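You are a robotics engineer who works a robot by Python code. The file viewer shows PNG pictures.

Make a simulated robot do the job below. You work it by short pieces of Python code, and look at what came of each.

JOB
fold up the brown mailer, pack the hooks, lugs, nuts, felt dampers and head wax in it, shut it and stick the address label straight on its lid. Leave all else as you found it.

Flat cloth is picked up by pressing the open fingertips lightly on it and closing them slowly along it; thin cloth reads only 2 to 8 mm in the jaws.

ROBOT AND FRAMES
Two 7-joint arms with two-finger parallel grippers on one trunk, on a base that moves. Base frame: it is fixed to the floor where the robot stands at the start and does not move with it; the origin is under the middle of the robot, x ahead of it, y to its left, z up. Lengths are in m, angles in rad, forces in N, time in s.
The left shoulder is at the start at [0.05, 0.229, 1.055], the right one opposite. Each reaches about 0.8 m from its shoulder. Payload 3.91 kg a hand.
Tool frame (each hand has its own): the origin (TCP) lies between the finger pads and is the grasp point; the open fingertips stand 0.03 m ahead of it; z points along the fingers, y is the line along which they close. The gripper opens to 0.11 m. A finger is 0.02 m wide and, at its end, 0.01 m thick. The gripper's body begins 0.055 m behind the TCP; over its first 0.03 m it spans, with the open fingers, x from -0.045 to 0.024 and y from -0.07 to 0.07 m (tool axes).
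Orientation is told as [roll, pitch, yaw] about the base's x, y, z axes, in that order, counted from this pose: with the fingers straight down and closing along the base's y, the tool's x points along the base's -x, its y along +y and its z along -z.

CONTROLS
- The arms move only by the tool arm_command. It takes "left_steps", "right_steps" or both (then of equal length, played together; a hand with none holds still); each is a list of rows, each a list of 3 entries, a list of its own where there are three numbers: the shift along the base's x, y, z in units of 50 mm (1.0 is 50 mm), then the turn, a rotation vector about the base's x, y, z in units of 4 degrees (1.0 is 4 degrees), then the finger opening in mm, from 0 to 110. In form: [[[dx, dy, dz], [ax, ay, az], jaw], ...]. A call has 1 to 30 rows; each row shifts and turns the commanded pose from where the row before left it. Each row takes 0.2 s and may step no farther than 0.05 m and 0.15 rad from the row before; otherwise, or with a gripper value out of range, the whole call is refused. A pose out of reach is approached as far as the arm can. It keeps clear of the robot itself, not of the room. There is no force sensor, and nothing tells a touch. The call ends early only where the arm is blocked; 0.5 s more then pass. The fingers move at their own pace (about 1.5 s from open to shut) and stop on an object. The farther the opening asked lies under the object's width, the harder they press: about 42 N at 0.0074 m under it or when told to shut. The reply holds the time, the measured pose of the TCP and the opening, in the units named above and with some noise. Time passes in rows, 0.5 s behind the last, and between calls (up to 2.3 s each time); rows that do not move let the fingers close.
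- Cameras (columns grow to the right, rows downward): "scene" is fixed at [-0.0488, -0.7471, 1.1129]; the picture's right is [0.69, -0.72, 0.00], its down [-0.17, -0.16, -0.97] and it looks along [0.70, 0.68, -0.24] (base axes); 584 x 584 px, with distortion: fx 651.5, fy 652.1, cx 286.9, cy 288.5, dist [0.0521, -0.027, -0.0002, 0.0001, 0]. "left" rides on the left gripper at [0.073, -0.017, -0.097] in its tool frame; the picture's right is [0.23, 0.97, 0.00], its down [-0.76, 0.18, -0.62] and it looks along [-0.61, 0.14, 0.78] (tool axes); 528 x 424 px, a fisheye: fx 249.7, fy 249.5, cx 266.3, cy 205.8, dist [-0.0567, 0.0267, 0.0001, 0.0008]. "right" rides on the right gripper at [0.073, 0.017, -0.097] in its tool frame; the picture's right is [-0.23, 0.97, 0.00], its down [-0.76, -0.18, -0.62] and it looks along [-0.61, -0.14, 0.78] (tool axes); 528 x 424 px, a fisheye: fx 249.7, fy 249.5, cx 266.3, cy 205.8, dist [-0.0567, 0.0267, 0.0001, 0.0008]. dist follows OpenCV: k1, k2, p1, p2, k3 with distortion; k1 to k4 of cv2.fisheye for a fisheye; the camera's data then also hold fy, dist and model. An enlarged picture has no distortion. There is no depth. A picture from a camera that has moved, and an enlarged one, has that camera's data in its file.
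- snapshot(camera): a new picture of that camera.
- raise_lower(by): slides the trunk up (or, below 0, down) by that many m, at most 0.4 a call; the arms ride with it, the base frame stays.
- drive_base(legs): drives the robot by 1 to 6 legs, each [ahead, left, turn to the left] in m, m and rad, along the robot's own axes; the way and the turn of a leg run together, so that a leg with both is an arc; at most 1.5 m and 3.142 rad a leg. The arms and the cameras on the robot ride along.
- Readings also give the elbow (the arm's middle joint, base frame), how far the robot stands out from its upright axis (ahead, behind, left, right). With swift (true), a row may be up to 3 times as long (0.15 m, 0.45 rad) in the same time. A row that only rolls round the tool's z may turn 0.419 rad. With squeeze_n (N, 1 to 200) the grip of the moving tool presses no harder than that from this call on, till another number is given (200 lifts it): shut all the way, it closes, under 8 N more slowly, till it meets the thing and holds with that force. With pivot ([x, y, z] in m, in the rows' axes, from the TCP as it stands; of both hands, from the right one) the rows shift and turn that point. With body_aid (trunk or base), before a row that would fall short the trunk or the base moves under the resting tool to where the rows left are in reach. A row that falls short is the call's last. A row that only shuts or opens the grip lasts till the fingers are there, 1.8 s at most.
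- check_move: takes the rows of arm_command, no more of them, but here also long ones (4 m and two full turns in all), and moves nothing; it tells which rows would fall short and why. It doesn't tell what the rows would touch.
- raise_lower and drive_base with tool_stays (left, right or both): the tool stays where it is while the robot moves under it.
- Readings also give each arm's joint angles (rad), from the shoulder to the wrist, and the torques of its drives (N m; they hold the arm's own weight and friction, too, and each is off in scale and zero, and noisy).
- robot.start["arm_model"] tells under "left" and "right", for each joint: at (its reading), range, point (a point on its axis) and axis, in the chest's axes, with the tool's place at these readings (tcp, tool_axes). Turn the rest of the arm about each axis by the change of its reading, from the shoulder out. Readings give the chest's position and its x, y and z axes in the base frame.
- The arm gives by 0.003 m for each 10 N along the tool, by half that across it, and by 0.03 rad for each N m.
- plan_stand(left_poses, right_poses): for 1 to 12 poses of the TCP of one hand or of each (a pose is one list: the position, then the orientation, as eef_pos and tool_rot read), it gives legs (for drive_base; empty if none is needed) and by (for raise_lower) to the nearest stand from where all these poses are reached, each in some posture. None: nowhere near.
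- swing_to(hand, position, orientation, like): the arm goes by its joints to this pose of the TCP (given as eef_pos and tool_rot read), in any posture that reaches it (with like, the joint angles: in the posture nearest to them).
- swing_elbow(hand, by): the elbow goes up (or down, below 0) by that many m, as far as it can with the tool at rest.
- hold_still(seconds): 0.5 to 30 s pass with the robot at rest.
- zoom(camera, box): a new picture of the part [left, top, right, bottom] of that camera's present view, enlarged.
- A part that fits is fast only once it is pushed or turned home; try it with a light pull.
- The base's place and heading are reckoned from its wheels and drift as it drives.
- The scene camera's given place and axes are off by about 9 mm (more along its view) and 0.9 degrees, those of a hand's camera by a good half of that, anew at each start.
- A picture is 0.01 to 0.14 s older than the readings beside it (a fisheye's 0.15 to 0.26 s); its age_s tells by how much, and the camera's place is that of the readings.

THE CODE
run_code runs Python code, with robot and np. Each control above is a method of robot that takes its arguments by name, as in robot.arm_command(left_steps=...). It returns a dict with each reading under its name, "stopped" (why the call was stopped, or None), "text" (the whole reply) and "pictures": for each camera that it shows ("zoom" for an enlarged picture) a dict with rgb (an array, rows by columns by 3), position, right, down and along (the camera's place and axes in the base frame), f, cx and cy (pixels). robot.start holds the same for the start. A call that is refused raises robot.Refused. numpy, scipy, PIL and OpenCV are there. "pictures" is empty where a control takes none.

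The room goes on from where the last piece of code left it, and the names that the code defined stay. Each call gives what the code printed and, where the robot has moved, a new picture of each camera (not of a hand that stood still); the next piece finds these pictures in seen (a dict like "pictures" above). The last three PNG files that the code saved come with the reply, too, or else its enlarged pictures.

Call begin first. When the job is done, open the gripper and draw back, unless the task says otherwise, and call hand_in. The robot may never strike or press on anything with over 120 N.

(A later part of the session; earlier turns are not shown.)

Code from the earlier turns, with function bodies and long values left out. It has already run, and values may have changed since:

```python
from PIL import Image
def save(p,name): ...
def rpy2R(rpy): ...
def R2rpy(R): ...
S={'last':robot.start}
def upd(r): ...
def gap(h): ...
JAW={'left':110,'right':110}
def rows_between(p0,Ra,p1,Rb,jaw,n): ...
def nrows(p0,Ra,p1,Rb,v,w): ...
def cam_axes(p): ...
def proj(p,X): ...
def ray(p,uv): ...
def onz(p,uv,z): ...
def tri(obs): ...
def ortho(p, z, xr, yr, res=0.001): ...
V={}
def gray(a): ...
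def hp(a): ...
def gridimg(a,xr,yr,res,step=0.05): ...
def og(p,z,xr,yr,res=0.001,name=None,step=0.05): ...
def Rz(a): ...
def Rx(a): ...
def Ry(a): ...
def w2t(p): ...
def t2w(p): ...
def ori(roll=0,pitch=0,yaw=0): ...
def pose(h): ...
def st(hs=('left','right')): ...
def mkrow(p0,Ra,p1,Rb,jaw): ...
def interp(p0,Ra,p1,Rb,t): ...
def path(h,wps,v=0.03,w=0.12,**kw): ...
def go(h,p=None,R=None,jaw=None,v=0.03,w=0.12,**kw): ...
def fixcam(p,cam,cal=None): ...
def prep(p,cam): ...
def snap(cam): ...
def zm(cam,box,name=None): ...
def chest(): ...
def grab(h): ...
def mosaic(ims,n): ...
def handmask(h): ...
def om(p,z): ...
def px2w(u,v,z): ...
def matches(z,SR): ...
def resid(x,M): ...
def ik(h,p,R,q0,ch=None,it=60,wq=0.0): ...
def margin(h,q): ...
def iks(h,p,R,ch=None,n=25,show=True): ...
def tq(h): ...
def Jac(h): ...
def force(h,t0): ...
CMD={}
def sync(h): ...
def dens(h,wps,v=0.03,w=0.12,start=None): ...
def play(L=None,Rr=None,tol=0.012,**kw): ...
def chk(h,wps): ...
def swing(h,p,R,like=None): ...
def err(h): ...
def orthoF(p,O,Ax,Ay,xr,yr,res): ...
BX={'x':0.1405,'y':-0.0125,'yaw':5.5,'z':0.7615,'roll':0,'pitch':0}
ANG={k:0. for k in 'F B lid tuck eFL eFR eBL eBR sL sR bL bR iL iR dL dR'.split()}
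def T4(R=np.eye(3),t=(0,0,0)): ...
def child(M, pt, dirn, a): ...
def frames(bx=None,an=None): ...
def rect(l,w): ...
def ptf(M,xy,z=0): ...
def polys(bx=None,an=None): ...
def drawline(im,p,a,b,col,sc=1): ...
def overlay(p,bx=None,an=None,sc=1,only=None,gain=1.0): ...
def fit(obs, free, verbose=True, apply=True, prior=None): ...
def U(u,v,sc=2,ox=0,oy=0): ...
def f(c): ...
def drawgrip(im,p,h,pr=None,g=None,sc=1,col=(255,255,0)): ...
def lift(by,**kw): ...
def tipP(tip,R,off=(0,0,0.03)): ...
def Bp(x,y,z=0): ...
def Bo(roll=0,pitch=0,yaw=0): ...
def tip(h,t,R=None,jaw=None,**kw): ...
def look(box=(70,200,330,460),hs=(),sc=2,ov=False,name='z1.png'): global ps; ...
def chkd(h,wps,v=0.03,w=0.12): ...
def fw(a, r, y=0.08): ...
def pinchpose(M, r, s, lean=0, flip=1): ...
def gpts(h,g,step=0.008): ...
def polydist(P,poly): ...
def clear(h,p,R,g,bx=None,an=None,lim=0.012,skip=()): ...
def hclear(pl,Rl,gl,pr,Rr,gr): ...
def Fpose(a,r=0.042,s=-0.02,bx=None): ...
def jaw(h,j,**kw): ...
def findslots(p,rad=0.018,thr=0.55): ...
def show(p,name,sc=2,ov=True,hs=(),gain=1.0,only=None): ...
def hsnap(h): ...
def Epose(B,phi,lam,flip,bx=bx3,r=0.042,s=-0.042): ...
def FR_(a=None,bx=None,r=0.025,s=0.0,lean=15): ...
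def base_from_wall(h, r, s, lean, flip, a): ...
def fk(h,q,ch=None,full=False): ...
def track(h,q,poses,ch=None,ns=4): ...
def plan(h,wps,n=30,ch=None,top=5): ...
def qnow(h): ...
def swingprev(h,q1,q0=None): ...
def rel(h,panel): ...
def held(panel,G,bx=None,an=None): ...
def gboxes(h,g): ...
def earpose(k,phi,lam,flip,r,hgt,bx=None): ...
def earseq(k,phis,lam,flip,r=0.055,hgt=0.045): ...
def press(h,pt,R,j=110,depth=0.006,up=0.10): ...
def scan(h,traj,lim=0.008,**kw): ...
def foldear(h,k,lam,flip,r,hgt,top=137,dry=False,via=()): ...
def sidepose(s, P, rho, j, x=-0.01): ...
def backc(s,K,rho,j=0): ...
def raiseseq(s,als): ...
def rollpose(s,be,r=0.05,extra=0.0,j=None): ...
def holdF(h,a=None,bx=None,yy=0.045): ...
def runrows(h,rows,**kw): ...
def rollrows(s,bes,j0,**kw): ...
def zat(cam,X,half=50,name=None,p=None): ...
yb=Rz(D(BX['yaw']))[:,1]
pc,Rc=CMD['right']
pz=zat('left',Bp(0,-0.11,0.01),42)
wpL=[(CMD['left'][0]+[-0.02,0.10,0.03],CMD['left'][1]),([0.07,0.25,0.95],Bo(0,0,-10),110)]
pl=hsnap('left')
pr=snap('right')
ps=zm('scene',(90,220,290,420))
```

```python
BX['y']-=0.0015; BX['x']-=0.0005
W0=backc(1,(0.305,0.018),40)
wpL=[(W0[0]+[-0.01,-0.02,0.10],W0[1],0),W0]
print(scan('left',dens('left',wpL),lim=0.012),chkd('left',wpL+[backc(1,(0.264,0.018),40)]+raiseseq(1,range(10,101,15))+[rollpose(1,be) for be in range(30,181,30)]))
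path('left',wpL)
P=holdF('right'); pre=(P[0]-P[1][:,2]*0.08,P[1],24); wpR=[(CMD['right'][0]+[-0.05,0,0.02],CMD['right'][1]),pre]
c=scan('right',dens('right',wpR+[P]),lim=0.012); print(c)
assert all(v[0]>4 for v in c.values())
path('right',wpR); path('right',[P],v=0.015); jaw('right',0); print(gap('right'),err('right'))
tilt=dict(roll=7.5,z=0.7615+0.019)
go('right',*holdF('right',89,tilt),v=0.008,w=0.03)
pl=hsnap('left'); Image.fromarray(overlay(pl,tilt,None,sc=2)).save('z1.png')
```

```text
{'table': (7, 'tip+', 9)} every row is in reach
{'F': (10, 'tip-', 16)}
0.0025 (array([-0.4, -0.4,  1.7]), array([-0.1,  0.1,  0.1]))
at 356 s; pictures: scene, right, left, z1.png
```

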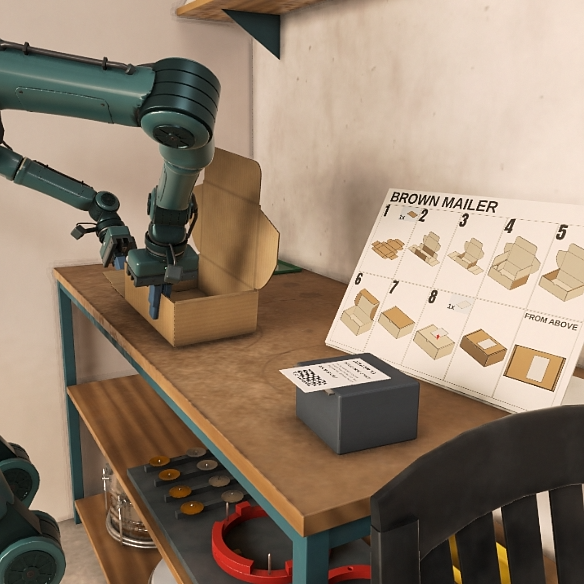

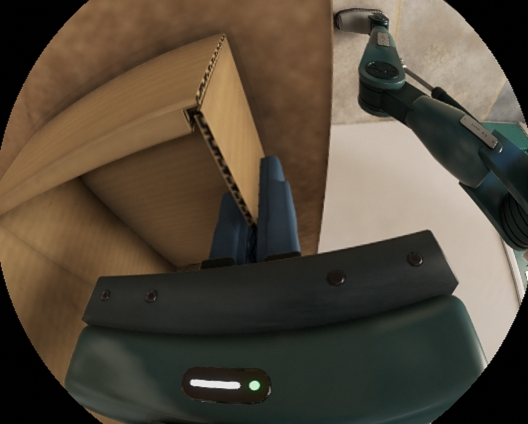

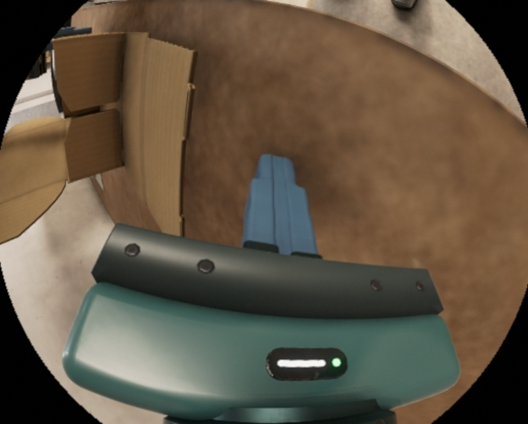

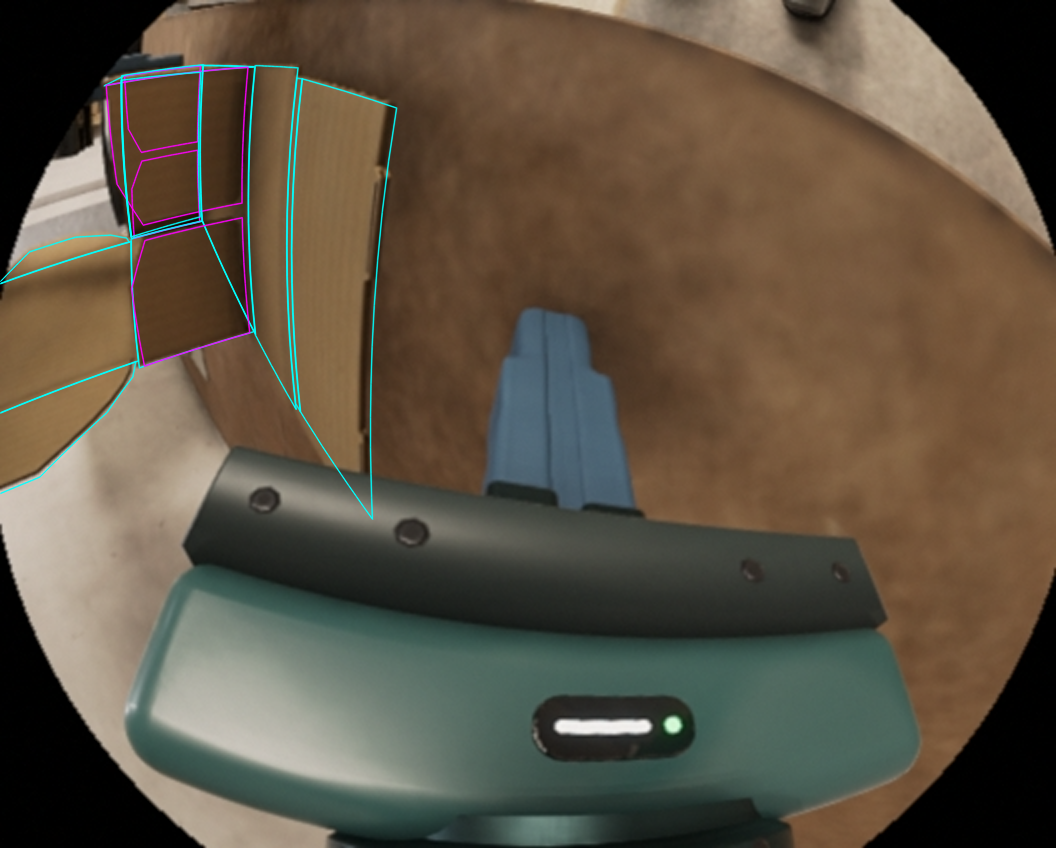

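```python
path('left',[backc(1,(0.263,0.018),40)],v=0.012)
go('right',*holdF('right',90,dict(z=0.7605)),v=0.008,w=0.03); print(err('right'))
path('left',raiseseq(1,range(10,61,5)),v=0.013); print(err('left'),err('right'))
pl=hsnap('left'); a=overlay(pl,None,dict(sL=52,bL=9,iL=9),sc=2)[0:600,100:800]
path('left',raiseseq(1,range(65,101,5)),v=0.013); print(err('left'),err('right'))
pl=hsnap('left'); b=overlay(pl,None,dict(sL=88,bL=15,iL=15),sc=2)[0:600,100:800]
mosaic([a,b],2).save('z1.png')
```

```text
(array([ 0.8, -1.7,  3. ]), array([-0. , -0.1,  0. ]))
(array([ 0.8, -4.1, -0.3]), array([ 0. , -0.2, -0.1])) (array([ 0.6, -1.9,  3. ]), array([-0.1,  0. , -0. ]))
(array([ 0. , -1.9, -0.6]), array([-0.3, -0.4, -0.1])) (array([ 0.7, -2. ,  3.1]), array([ 0. , -0.1, -0.1]))
at 364 s; pictures: scene, right, left, z1.png
```

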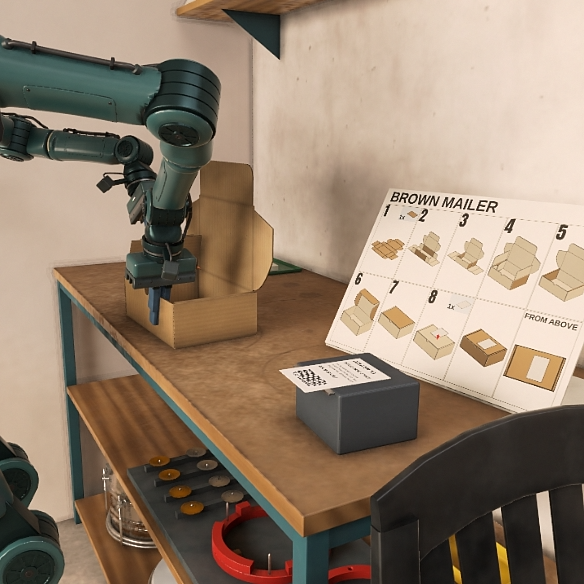

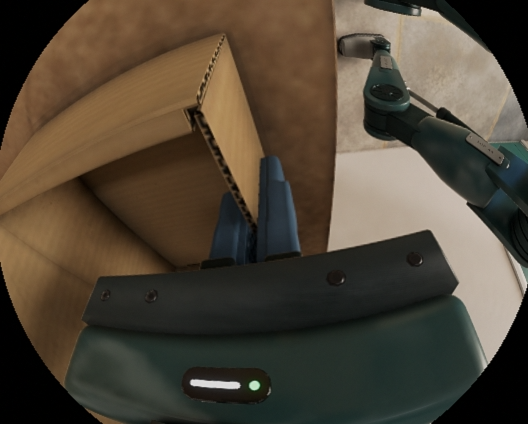

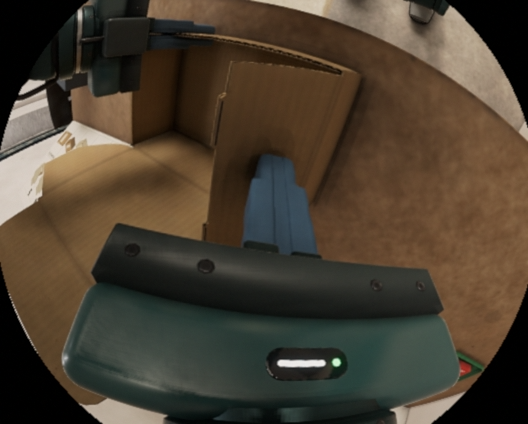

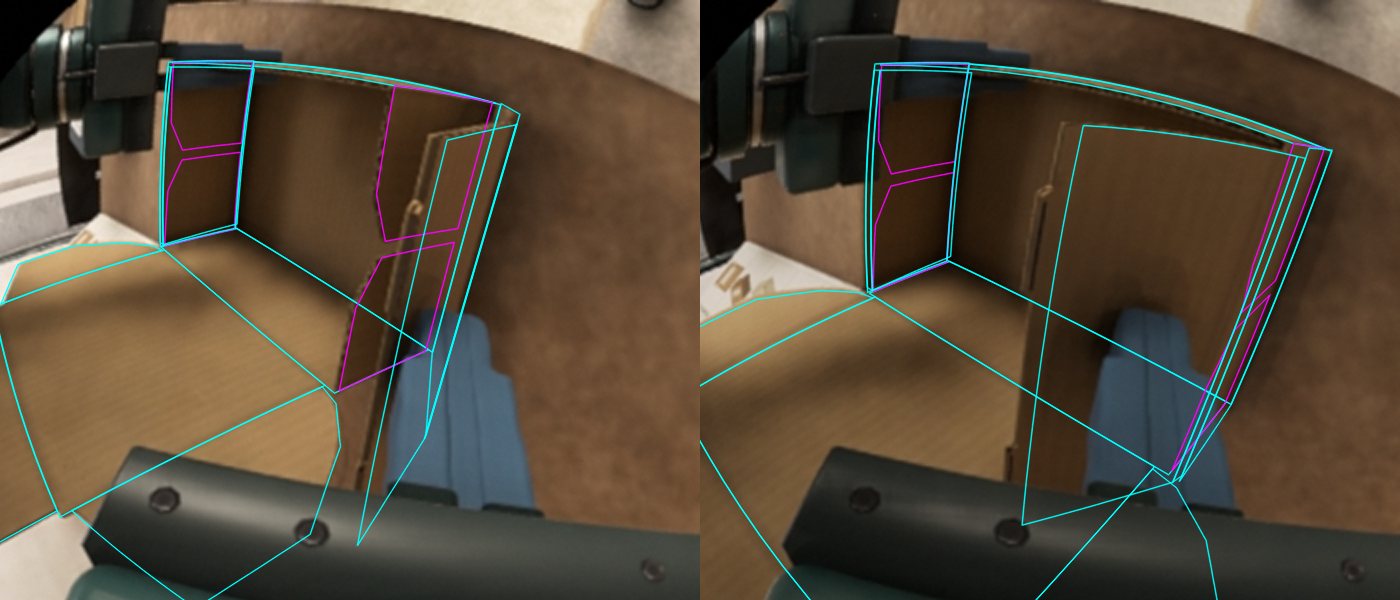

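```python
BX['y']-=0.001
rows=[rollpose(1,be,j=j) for be,j in ((35,8),(37,16),(40,24),(43,32),(46,40),(50,48),(55,54),(60,58),(65,63),(70,68),(75,72))]
runrows('left',rows); print(err('left'),err('right'),gap('left'))
pl=hsnap('left'); a=overlay(pl,None,dict(sL=88,bL=37,iL=38),sc=2)[0:600,100:800]
rows=[];j=72
for be in range(80,161,5):
    r_=np.interp(be,[80,120,160],[0.05,0.062,0.069]); jt=rollpose(1,be,r_)[2]
    if abs(jt-j)>=3.3: j=jt
    rows.append(rollpose(1,be,r_,j=j))
print([round(q[2]) for q in rows],hclear(*rows[8],*CMD['right'],3))
runrows('left',rows[:9],squeeze_n=25); print(err('left'),err('right'),gap('left'))
pl=hsnap('left'); b=overlay(pl,None,dict(sL=90,bL=60,iL=60),sc=2)[0:600,100:800]
mosaic([a,b],2).save('z1.png')
```

```text
(array([ 0.3, -3.7,  0.5]), array([-0.6, -0.3,  0.2])) (array([ 0.6, -1.8,  3. ]), array([-0.1, -0.1, -0.1])) 0.0718
[72, 72, 72, 72, 72, 72, 72, 68, 68, 64, 64, 57, 54, 50, 45, 40, 35] (77, 'body', 'back')
(array([-0.9, -3.6, -1.4]), array([-0.6, -0.3, -0. ])) (array([ 0.7, -1.6,  3. ]), array([-0.1, -0.1, -0. ])) 0.0677
at 371 s; pictures: scene, left, z1.png
```

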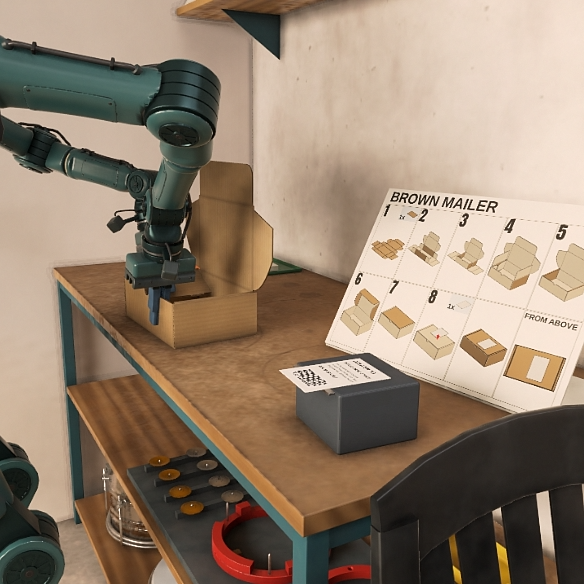

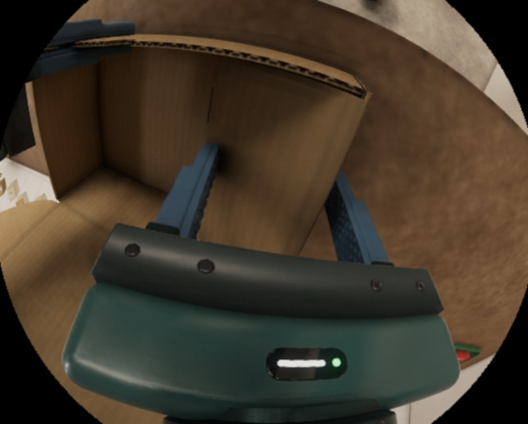

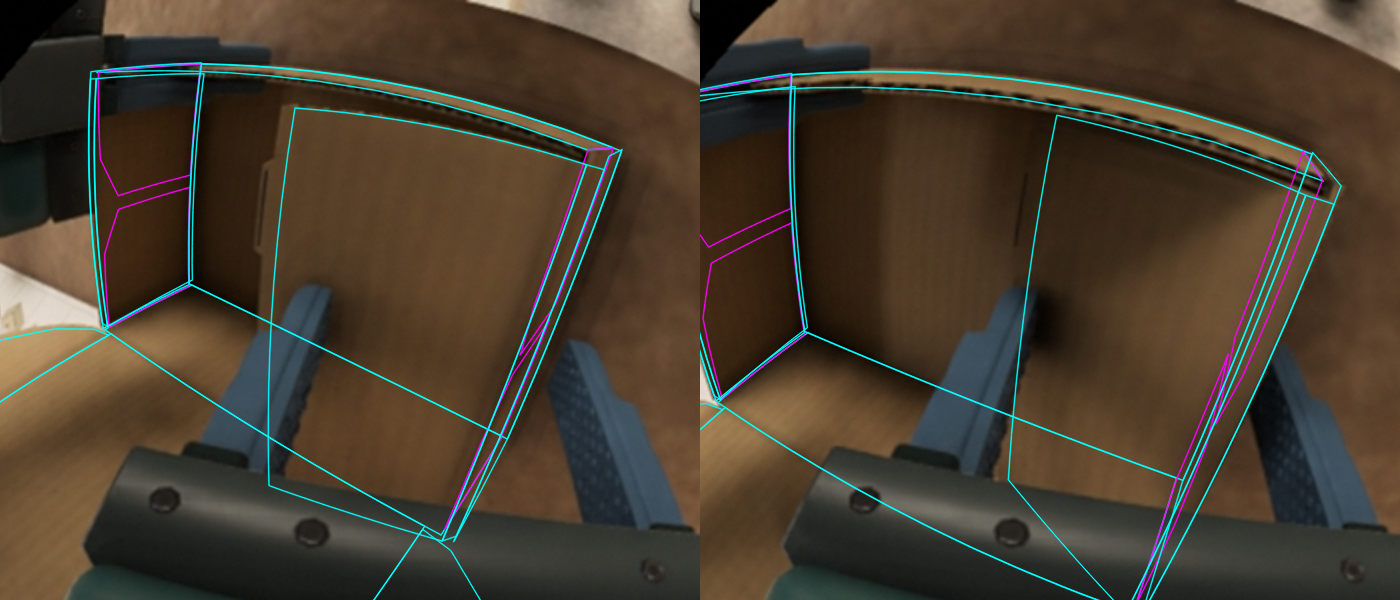

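```python
rows=[];j=JAW['left']
for be in range(125,161,5):
    r_=np.interp(be,[120,145,160],[0.062,0.063,0.069]); jt=rollpose(1,be,r_,extra=0.001)[2]
    if abs(jt-j)>=3.3: j=jt
    rows.append(rollpose(1,be,r_,j=j))
runrows('left',rows); print(err('left'),err('right'),gap('left'))
pl=hsnap('left'); a=overlay(pl,None,dict(sL=90,bL=80,iL=80),sc=2,gain=1.5)[0:600,100:800]
jaw('right',24); p0,R_=CMD['right']; go('right',p0-R_[:,2]*0.075,R_,v=0.02)
Rv=Bo(0,-25,75); Pv=tipP(Bp(-0.02,-0.04,0.10),Rv); go('right',Pv,Rv,110)
zc=(CMD['left'][0]+CMD['left'][1][:,2]*0.03)[2]-0.7615; print(zc)
for j in (28,22,16):
    runrows('left',[sidepose(1,(0.1268-j/1000,zc),0,j)]); print(j,gap('left'),err('left')[0])
runrows('left',[(*sidepose(1,(0.1168,zc),0,10)[:2],0)]); upd(robot.hold_still(seconds=1)); print(gap('left'),err('left')[0])
pz=zat('right',Bp(0,0.11,0.02),80); mosaic([a,np.clip(pz['rgb']*2.0,0,255).astype(np.uint8)],2).save('z1.png')
```

```text
(array([-1.3, -3.9, -0.3]), array([-0.1, -0.4, -0.2])) (array([ 0.5, -1.7,  3. ]), array([-0. , -0.1,  0.1])) 0.0366
0.014889776624429363
28 0.0289 [-0.5 -3.2 -1.4]
22 0.0253 [ 0.5 -3.1  1.4]
16 0.0215 [ 0.  -2.9  0.3]
0.01 [-0.1 -2.9  0.2]
at 381 s; pictures: scene, right, left, z1.png
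```

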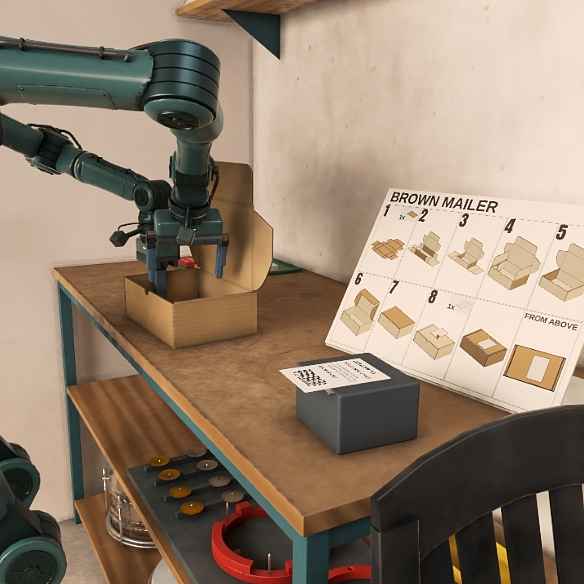

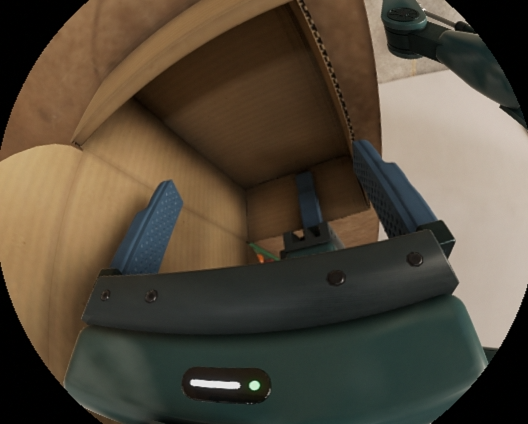

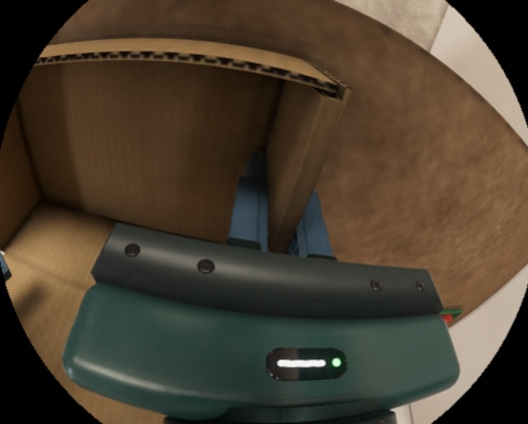

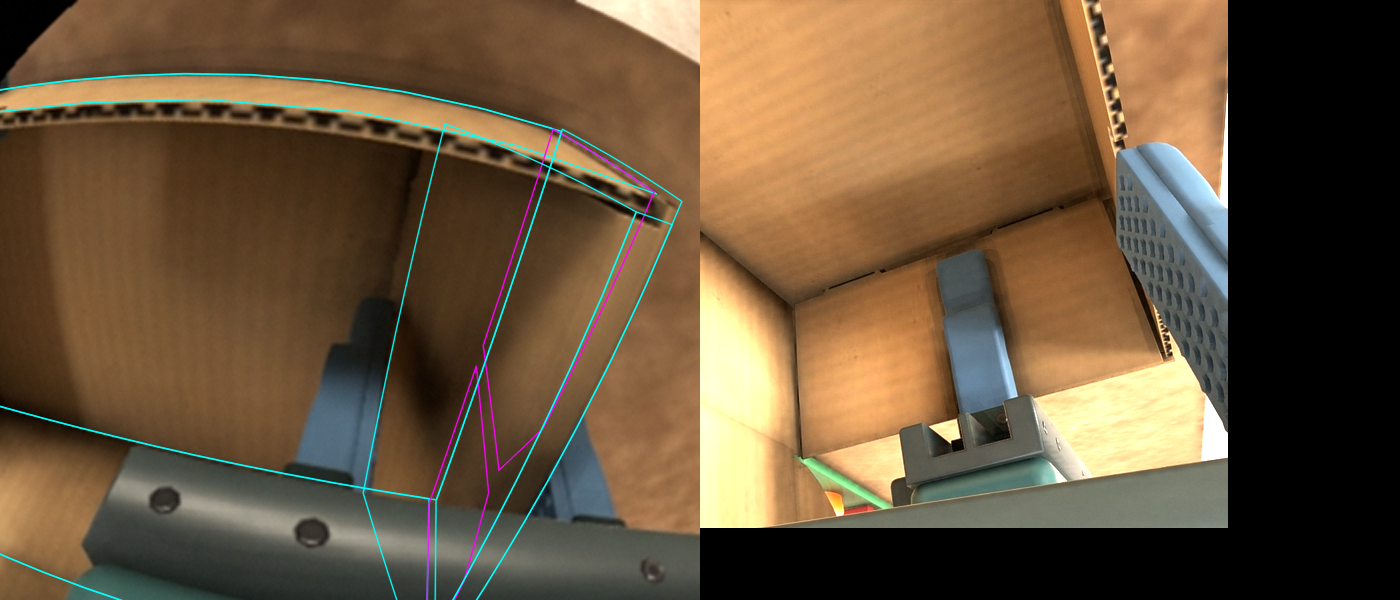

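```python
go('left',None,None,0,squeeze_n=33); upd(robot.hold_still(seconds=1.5)); print(gap('left'))
pc,Rc=CMD['left']
go('left',pc,Rc,26,squeeze_n=200); upd(robot.hold_still(seconds=1))
go('left',pc+[0,0,0.085],Rc,26,v=0.015); ANG.update(sL=90,bL=90,iL=90)
pl=hsnap('left')
pz=zat('right',Bp(0,0.11,0.01),55); show(pz,'z1.png',ov=False,gain=2.0)
```

```text
0.0089
at 387 s; pictures: scene, left, z1.png
```

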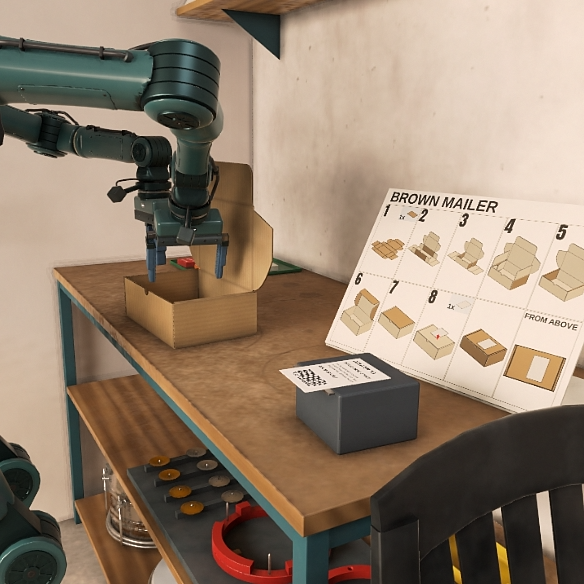

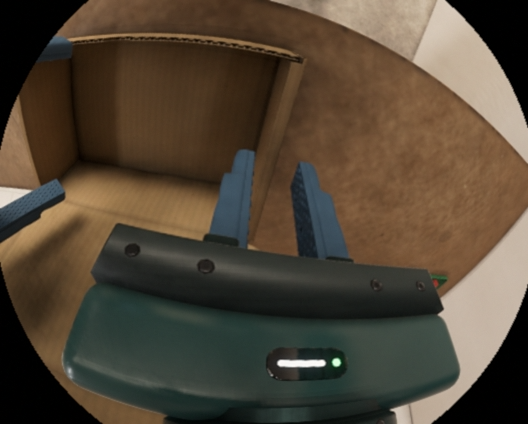

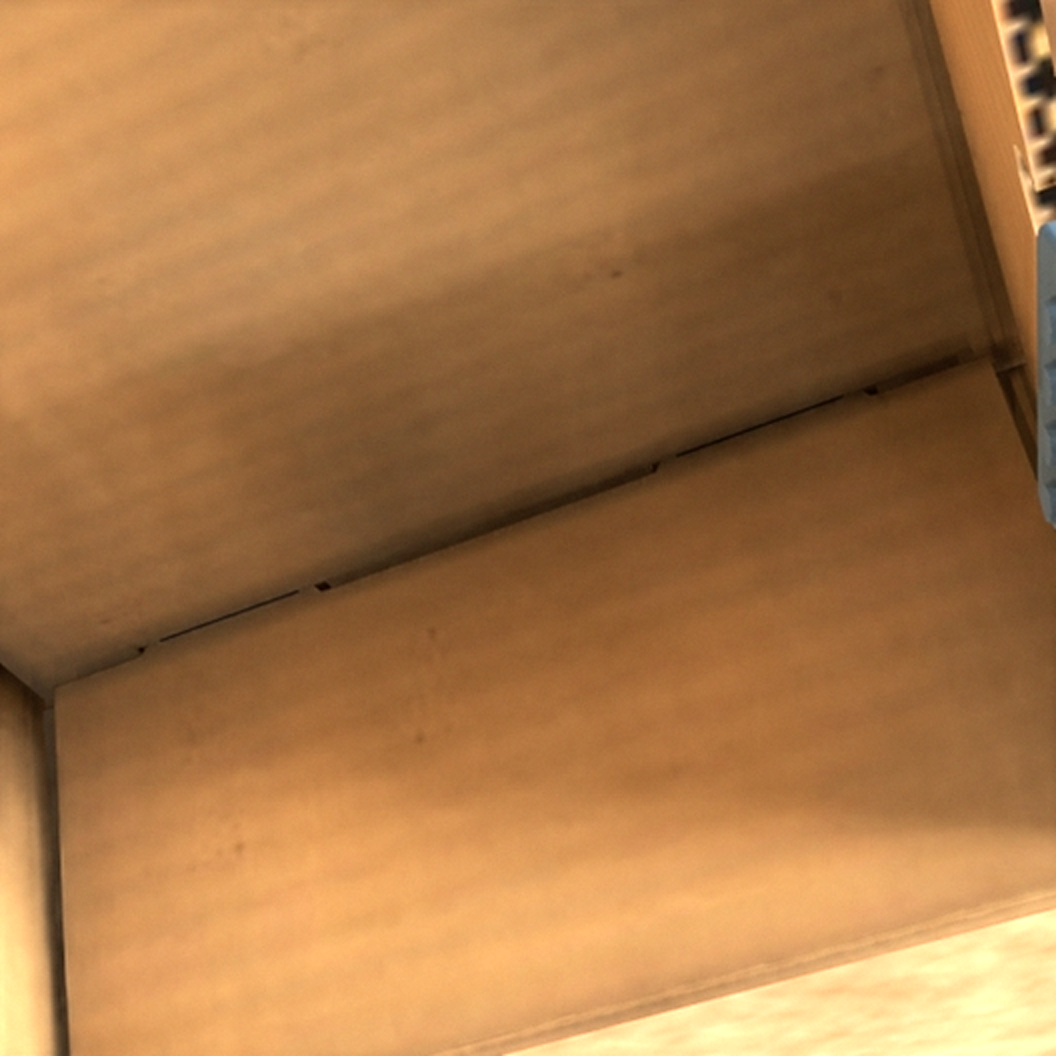

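```python
path('right',[(CMD['right'][0]+[-0.03,-0.10,0.05],CMD['right'][1]),([0.03,-0.25,0.98],ori(0,-10,10))])
path('left',[(CMD['left'][0]+[-0.02,0.10,0.04],CMD['left'][1],110),([0.22,0.36,0.95],ori(0,-30,0))])
t1=hsnap('left'); t1z=zat('left',[0.43,0.47,0.77],85,'z1.png',t1)
go('left',[0.30,0.46,0.92],ori(0,-42,0)); t2=hsnap('left'); t2z=zat('left',[0.43,0.47,0.77],125,'z2.png',t2); st()
og(t2z,0.785,(0.25,0.6),(0.3,0.65),0.0004,'z3.png')
```

```text
left [0.2988 0.4563 0.9201] [  0.2 -41.9  -0.3] gap 0.1101 q [ 1.21  1.   -1.41  1.16  1.29 -0.64  0.23] el [-0.12  0.48  1.13]
right [ 0.0321 -0.2503  0.983 ] [ 0.3 -9.6 10. ] gap 0.1097 q [ 1.88  1.19 -1.99  2.3   1.43 -1.29  0.96] el [-0.15 -0.51  1.22]
t 395.5 stopped None chest [-0.3373 -0.0028  1.1901]
at 395 s; pictures: scene, right, left, z1.png, z2.png, z3.png
```

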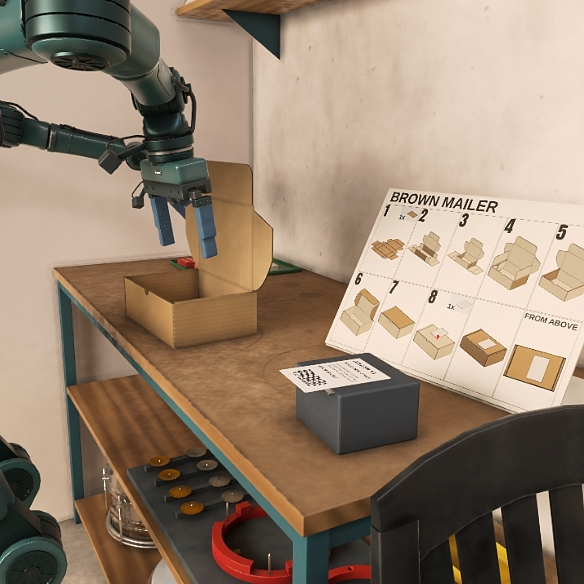

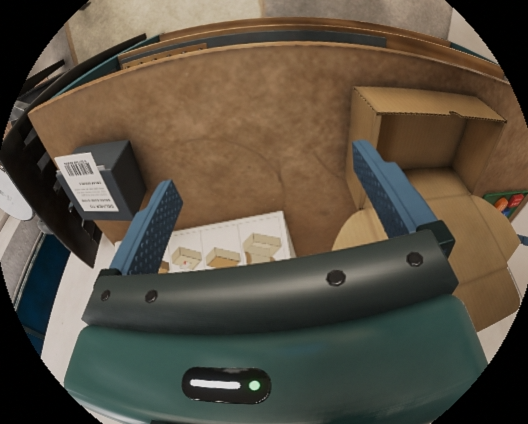

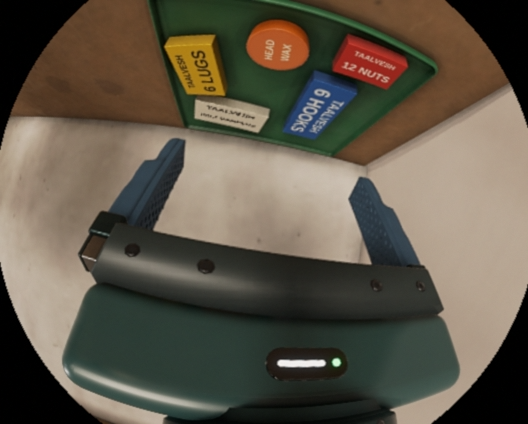

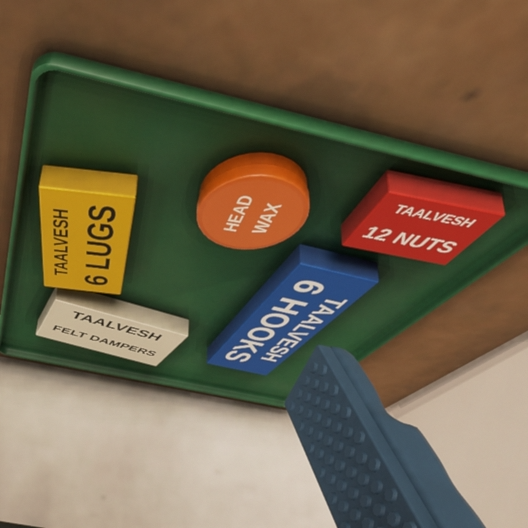

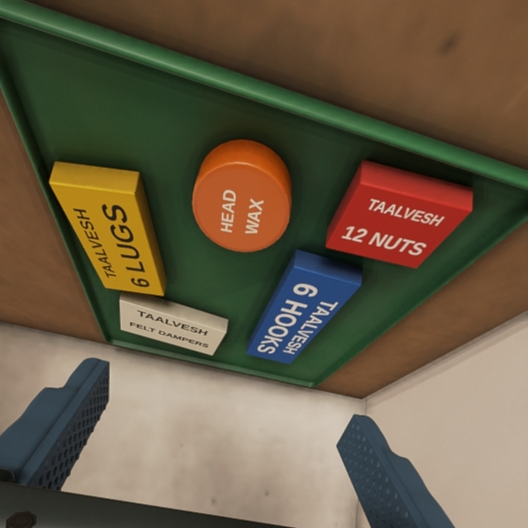

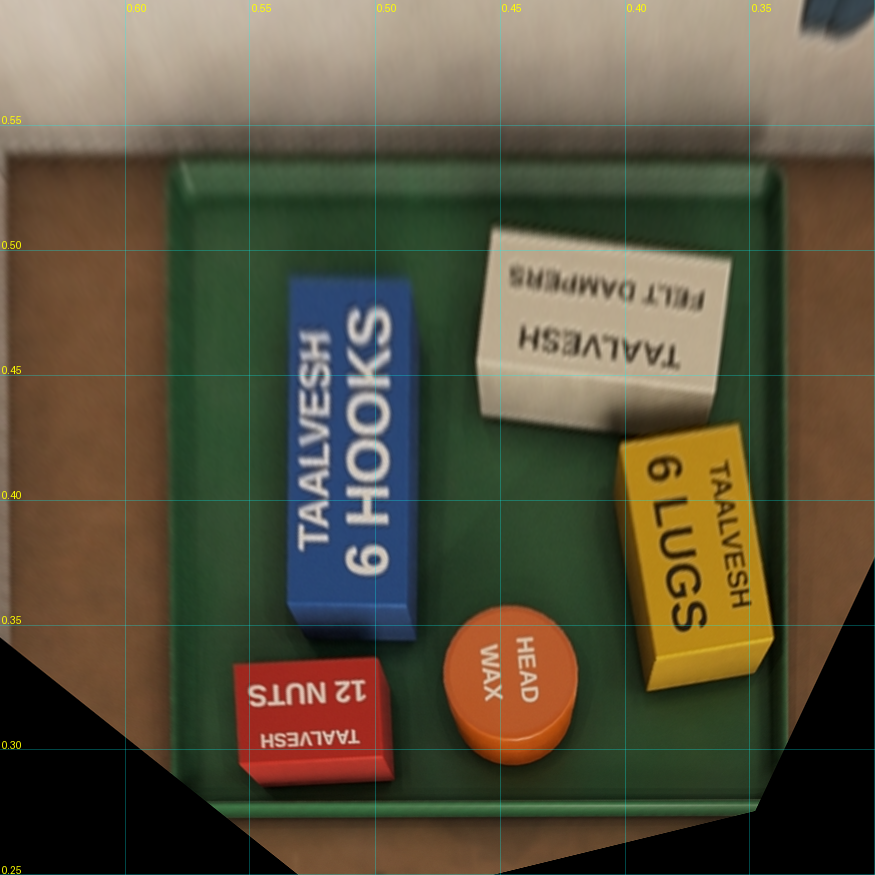

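```python
CL={'lugs':([(38,183),(137,196),(121,294),(44,286)],[(49,182),(142,196),(165,296),(106,288)]),
'nuts':([(389,193),(505,213),(447,265),(342,243)],[(358,183),(473,207),(416,268),(326,248)]),
'hooks':([(298,264),(379,282),(268,375),(206,364)],[(294,268),(362,283),(293,366),(248,356)]),
'damp':([(57,299),(188,335),(156,366),(36,335)],[(119,303),(227,331),(213,355),(121,328)]),
'wax':([(253,211)],[(241,208)])}
for k,(a,b) in CL.items():
    P=np.array([tri([(t1z,u),(t2z,v)])[0] for u,v in zip(a,b)])
    print(k,np.round(P,3).tolist(),'sides',np.round(np.linalg.norm(P-np.roll(P,-1,0),axis=1),3),'z',round(P[:,2].mean(),4))
s0=prep(V['s0'],'scene'); s0.update(position=None); s0=fixcam(s0,'scene')
print(S['last']['stands out'])
```

```text
lugs [[0.353, 0.336, 0.776], [0.351, 0.388, 0.771], [0.433, 0.402, 0.778], [0.441, 0.352, 0.778]] sides [0.052 0.084 0.051 0.09 ] z 0.7759
nuts [[0.301, 0.498, 0.781], [0.297, 0.557, 0.779], [0.335, 0.557, 0.783], [0.347, 0.504, 0.774]] sides [0.06  0.038 0.055 0.048] z 0.7794
hooks [[0.371, 0.492, 0.775], [0.363, 0.538, 0.78], [0.508, 0.544, 0.776], [0.511, 0.492, 0.775]] sides [0.047 0.145 0.052 0.14 ] z 0.7762
damp [[0.449, 0.363, 0.782], [0.468, 0.461, 0.777], [0.522, 0.455, 0.778], [0.508, 0.355, 0.778]] sides [0.101 0.055 0.101 0.059] z 0.7787
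wax [[0.335, 0.446, 0.778]] sides [0.] z 0.7778
[0.67, 0.295, 0.541, 0.575]
at 395 s; pictures: none, as the robot has not moved
```

```python
go('left',[0.10,0.33,1.08],ori(0,-15,0)); go('right',[0.02,-0.36,1.15],ori(0,-15,0))
lift(-0.12); st()
ps=snap('scene')
go('left',[0.06,0.30,0.96],ori(0,20,0)); pk=hsnap('left'); ps=snap('scene')
save(pk,'z1.png')
```

```text
left [0.1    0.3252 0.9586] [ -0.2 -15.2  -0.3] gap 0.1101 q [ 1.58  1.24 -1.33  2.    1.5  -1.6   0.73] el [-0.17  0.51  1.08]
right [ 0.0223 -0.3611  1.0327] [  0.2 -14.6   0.1] gap 0.1097 q [ 2.29  1.47 -1.78  2.15  1.75 -1.75  0.71] el [-0.24 -0.54  1.1 ]
t 401.9 stopped None chest [-0.337  -0.0031  1.07  ]
at 404 s; pictures: scene, right, left, z1.png
```

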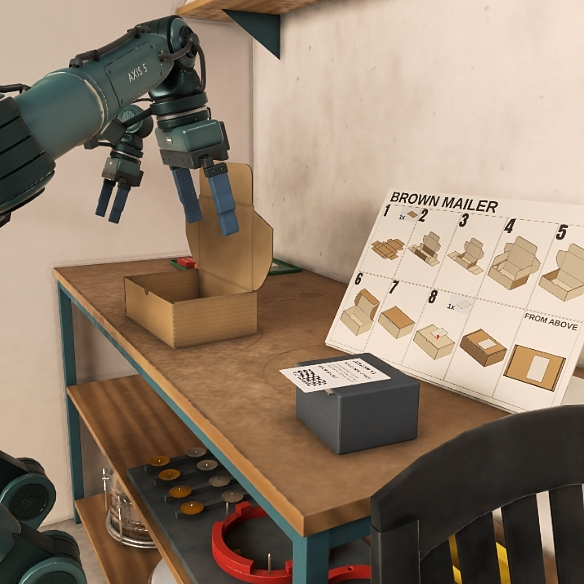

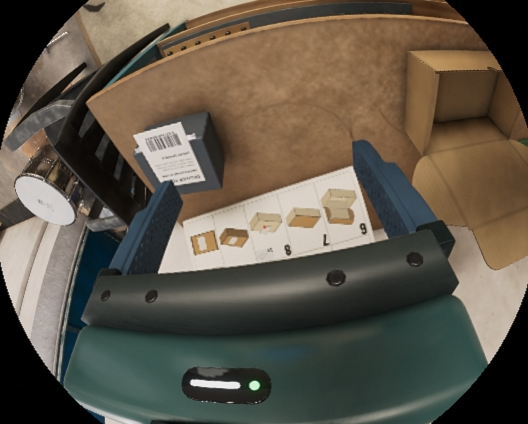

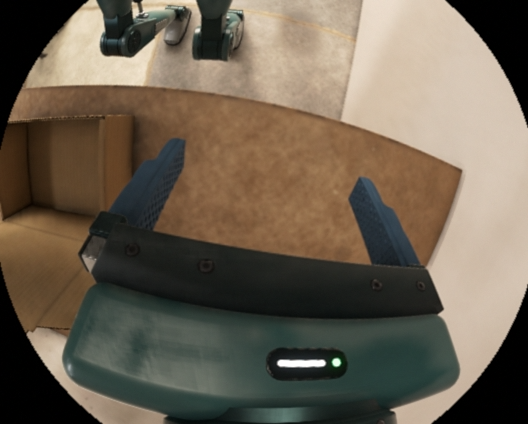

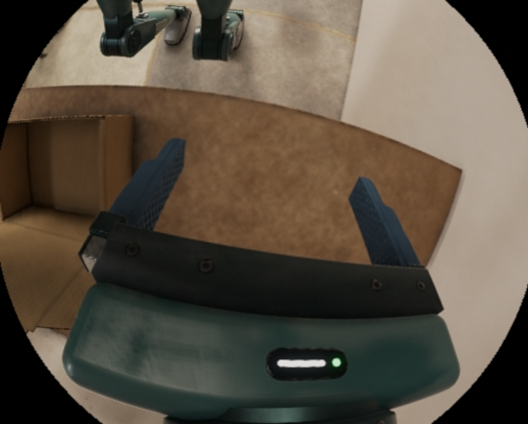

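```python
print('left knee',tri([(pk,(205,57)),(ps,(57,493))]))
print('right knee',tri([(pk,(112,55)),(ps,(81,563))]))
print('wall foot',onz(pk,[(341,120),(361,0)],0.0),'table end',onz(pk,[(462,170),(428,262)],0.76))
Z=zm('scene',(0,380,204,584),'z1.png')
```

```text
left knee (array([-0.12600538,  0.12653666,  0.40871598]), [array([-1.3,  2.7]), array([-4.3, -0.2])])
right knee (array([-0.125562  , -0.15598993,  0.43072847]), [array([ 0.2, -0.5]), array([ 1.1, -0.3])])
wall foot [[-0.0789523   0.6897239   0.        ]
 [-0.75225556  0.67424024  0.        ]] table end [[-0.00597742  0.67384159  0.76      ]
 [ 0.18961872  0.6766072   0.76      ]]
at 404 s; pictures: z1.png
```

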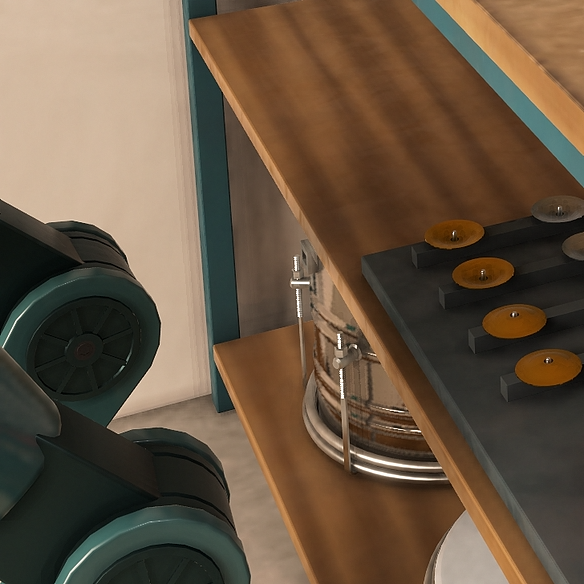

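```python
lift(0.08); pk=hsnap('left'); ps=snap('scene'); st()
im=overlay(pk,sc=2,only=['x'])[0:300,100:600]; im2=overlay(ps,sc=2,only=['x'])[800:1168,0:400]
mosaic([im,im2],2).save('z1.png')
```

```text
left [0.0611 0.3003 1.0408] [ 0.2 20.1  0.1] gap 0.1101 q [ 1.7   1.   -1.53  1.72  1.91 -1.98  0.78] el [-0.11  0.48  1.17]
right [ 0.0238 -0.3607  1.1106] [  0.2 -14.7   0. ] gap 0.1097 q [ 2.25  1.47 -1.74  2.15  1.74 -1.76  0.71] el [-0.24 -0.54  1.18]
t 406.4 stopped None chest [-0.337  -0.0029  1.1474]
at 406 s; pictures: scene, right, left, z1.png
```

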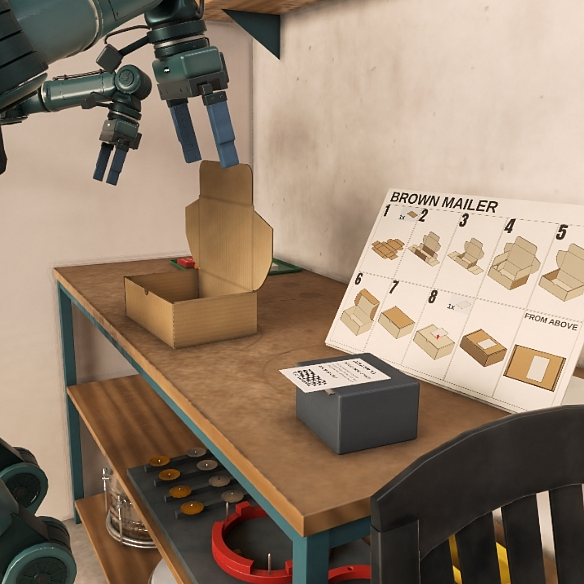

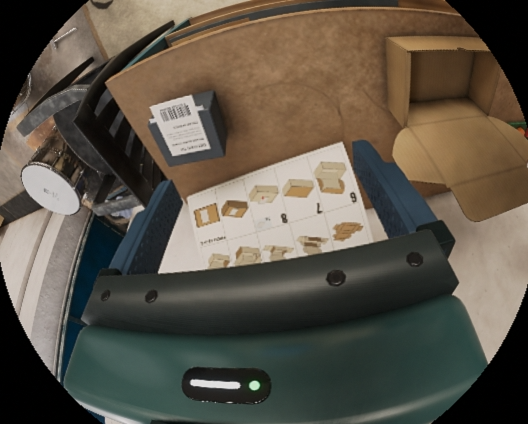

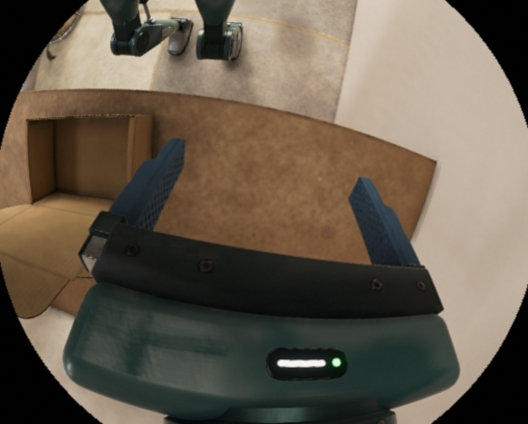

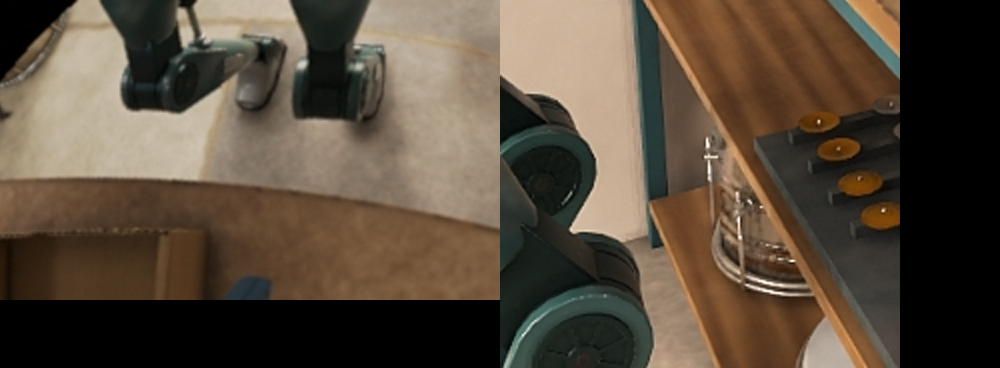

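```python
go('left',[0.04,0.27,1.03],ori(0,-10,0)); go('right',[0.0,-0.38,1.10],ori(0,-15,0))
ref_r=hsnap('right'); ref_l=snap('left'); st()
r=upd(robot.drive_base(legs=[[0.0,0.07,0],[0.09,0,0]])); sync('left');sync('right'); st(); print(r['robot x, y, heading'])
pl=hsnap('left'); pr=snap('right')
mosaic([overlay(pl,sc=2,gain=1.3)[0:560,0:800],overlay(pr,sc=2,gain=1.3)[0:560,256:1056]],2).save('z1.png')
```

```text
left [0.0396 0.2676 1.0317] [ -0.1 -10.   -0.1] gap 0.1101 q [ 1.72  1.21 -1.5   2.22  1.59 -1.61  1.  ] el [-0.17  0.51  1.18]
right [-5.000e-04 -3.772e-01  1.102e+00] [ -0.1 -15.2   0.2] gap 0.1097 q [ 2.24  1.6  -1.72  2.23  1.71 -1.78  0.66] el [-0.27 -0.54  1.16]
t 409.1 stopped None chest [-0.3368 -0.0028  1.1549]
left [0.0747 0.3384 1.0317] [ -0.1 -10.   -0.1] gap 0.1101 q [ 1.72  1.21 -1.5   2.22  1.59 -1.61  1.  ] el [-0.13  0.58  1.17]
right [ 0.0332 -0.3079  1.1012] [ -0.1 -15.2   0.2] gap 0.1097 q [ 2.24  1.6  -1.72  2.23  1.72 -1.78  0.66] el [-0.23 -0.47  1.16]
t 413.3 stopped stopped in leg 2: the robot was blocked (the scanner: something stands in the base's way); the commanded pose is now the measured one chest [-0.3027  0.0664  1.1543]
[0.278, 0.4006, -0.274]
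at 414 s; pictures: scene, right, left, z1.png
```

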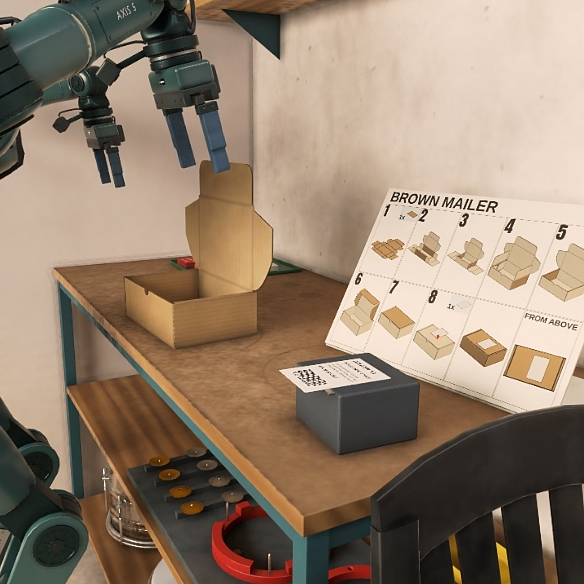

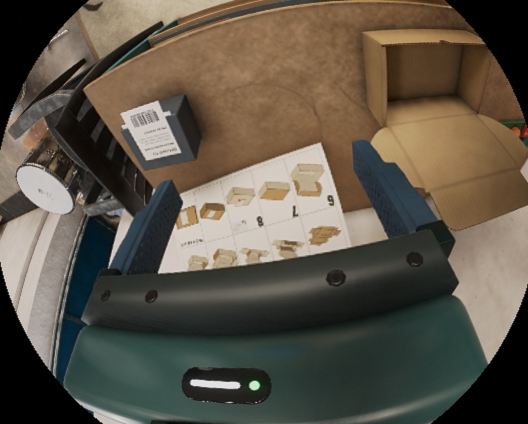

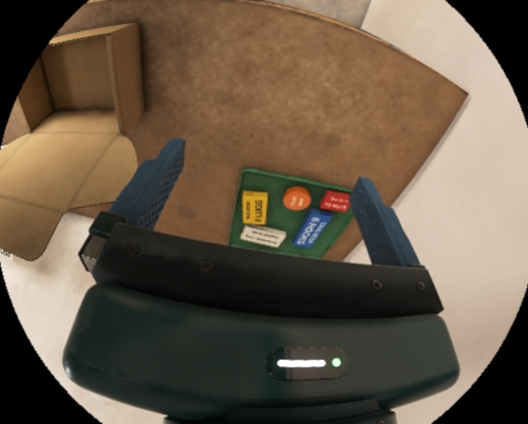

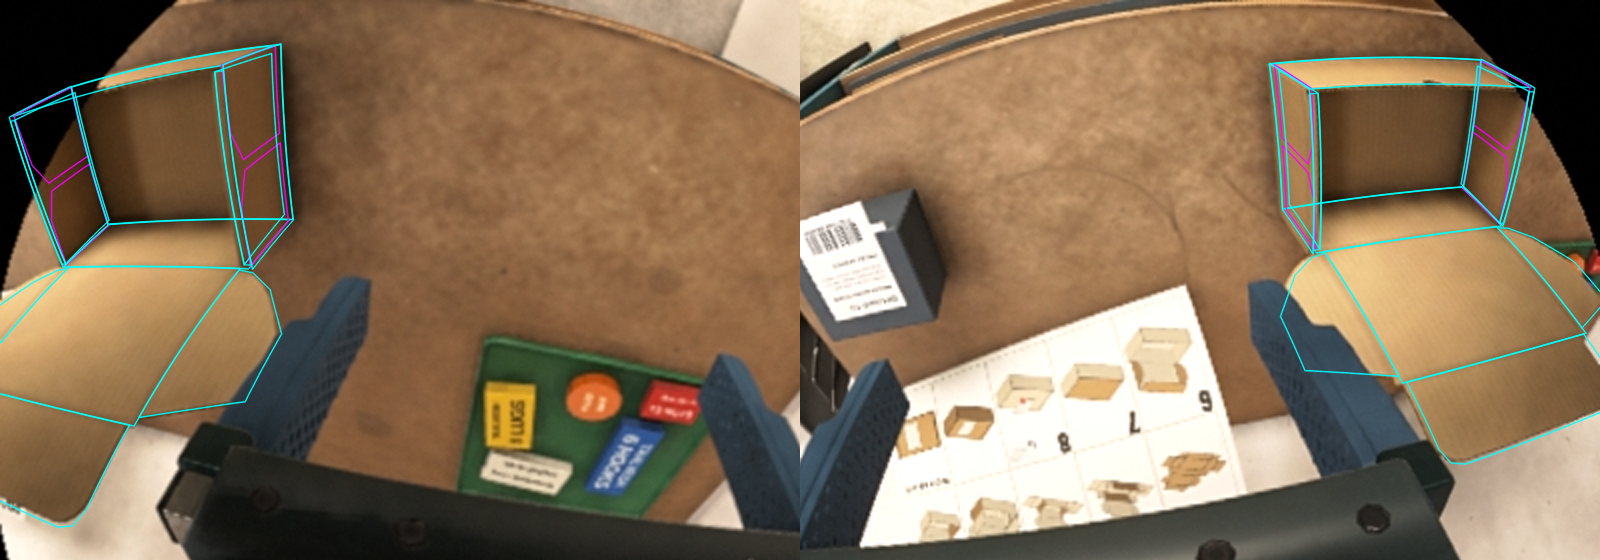

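```python
go('left',[0.12,0.36,1.03],ori(0,-20,0))
r=upd(robot.drive_base(legs=[[0,0,-0.436]],tool_stays='left')); sync('left');sync('right'); st(); print(r['robot x, y, heading'])
pl=hsnap('left'); show(pl,'z1.png',gain=1.3)
```

```text
left [0.1192 0.3634 1.0293] [ -0.1 -20.1   0.5] gap 0.1101 q [ 1.72  2.03 -1.44  2.44  1.47 -1.56  0.82] el [-0.16  0.57  1.14]
right [-0.151 -0.414  1.102] [ -0.1 -15.1 -24.4] gap 0.1097 q [ 2.24  1.6  -1.72  2.22  1.72 -1.78  0.66] el [-0.46 -0.45  1.16]
t 418.6 stopped None chest [-0.3026  0.0663  1.1538]
[0.2807, 0.402, -0.704]
at 419 s; pictures: scene, right, left, z1.png
```

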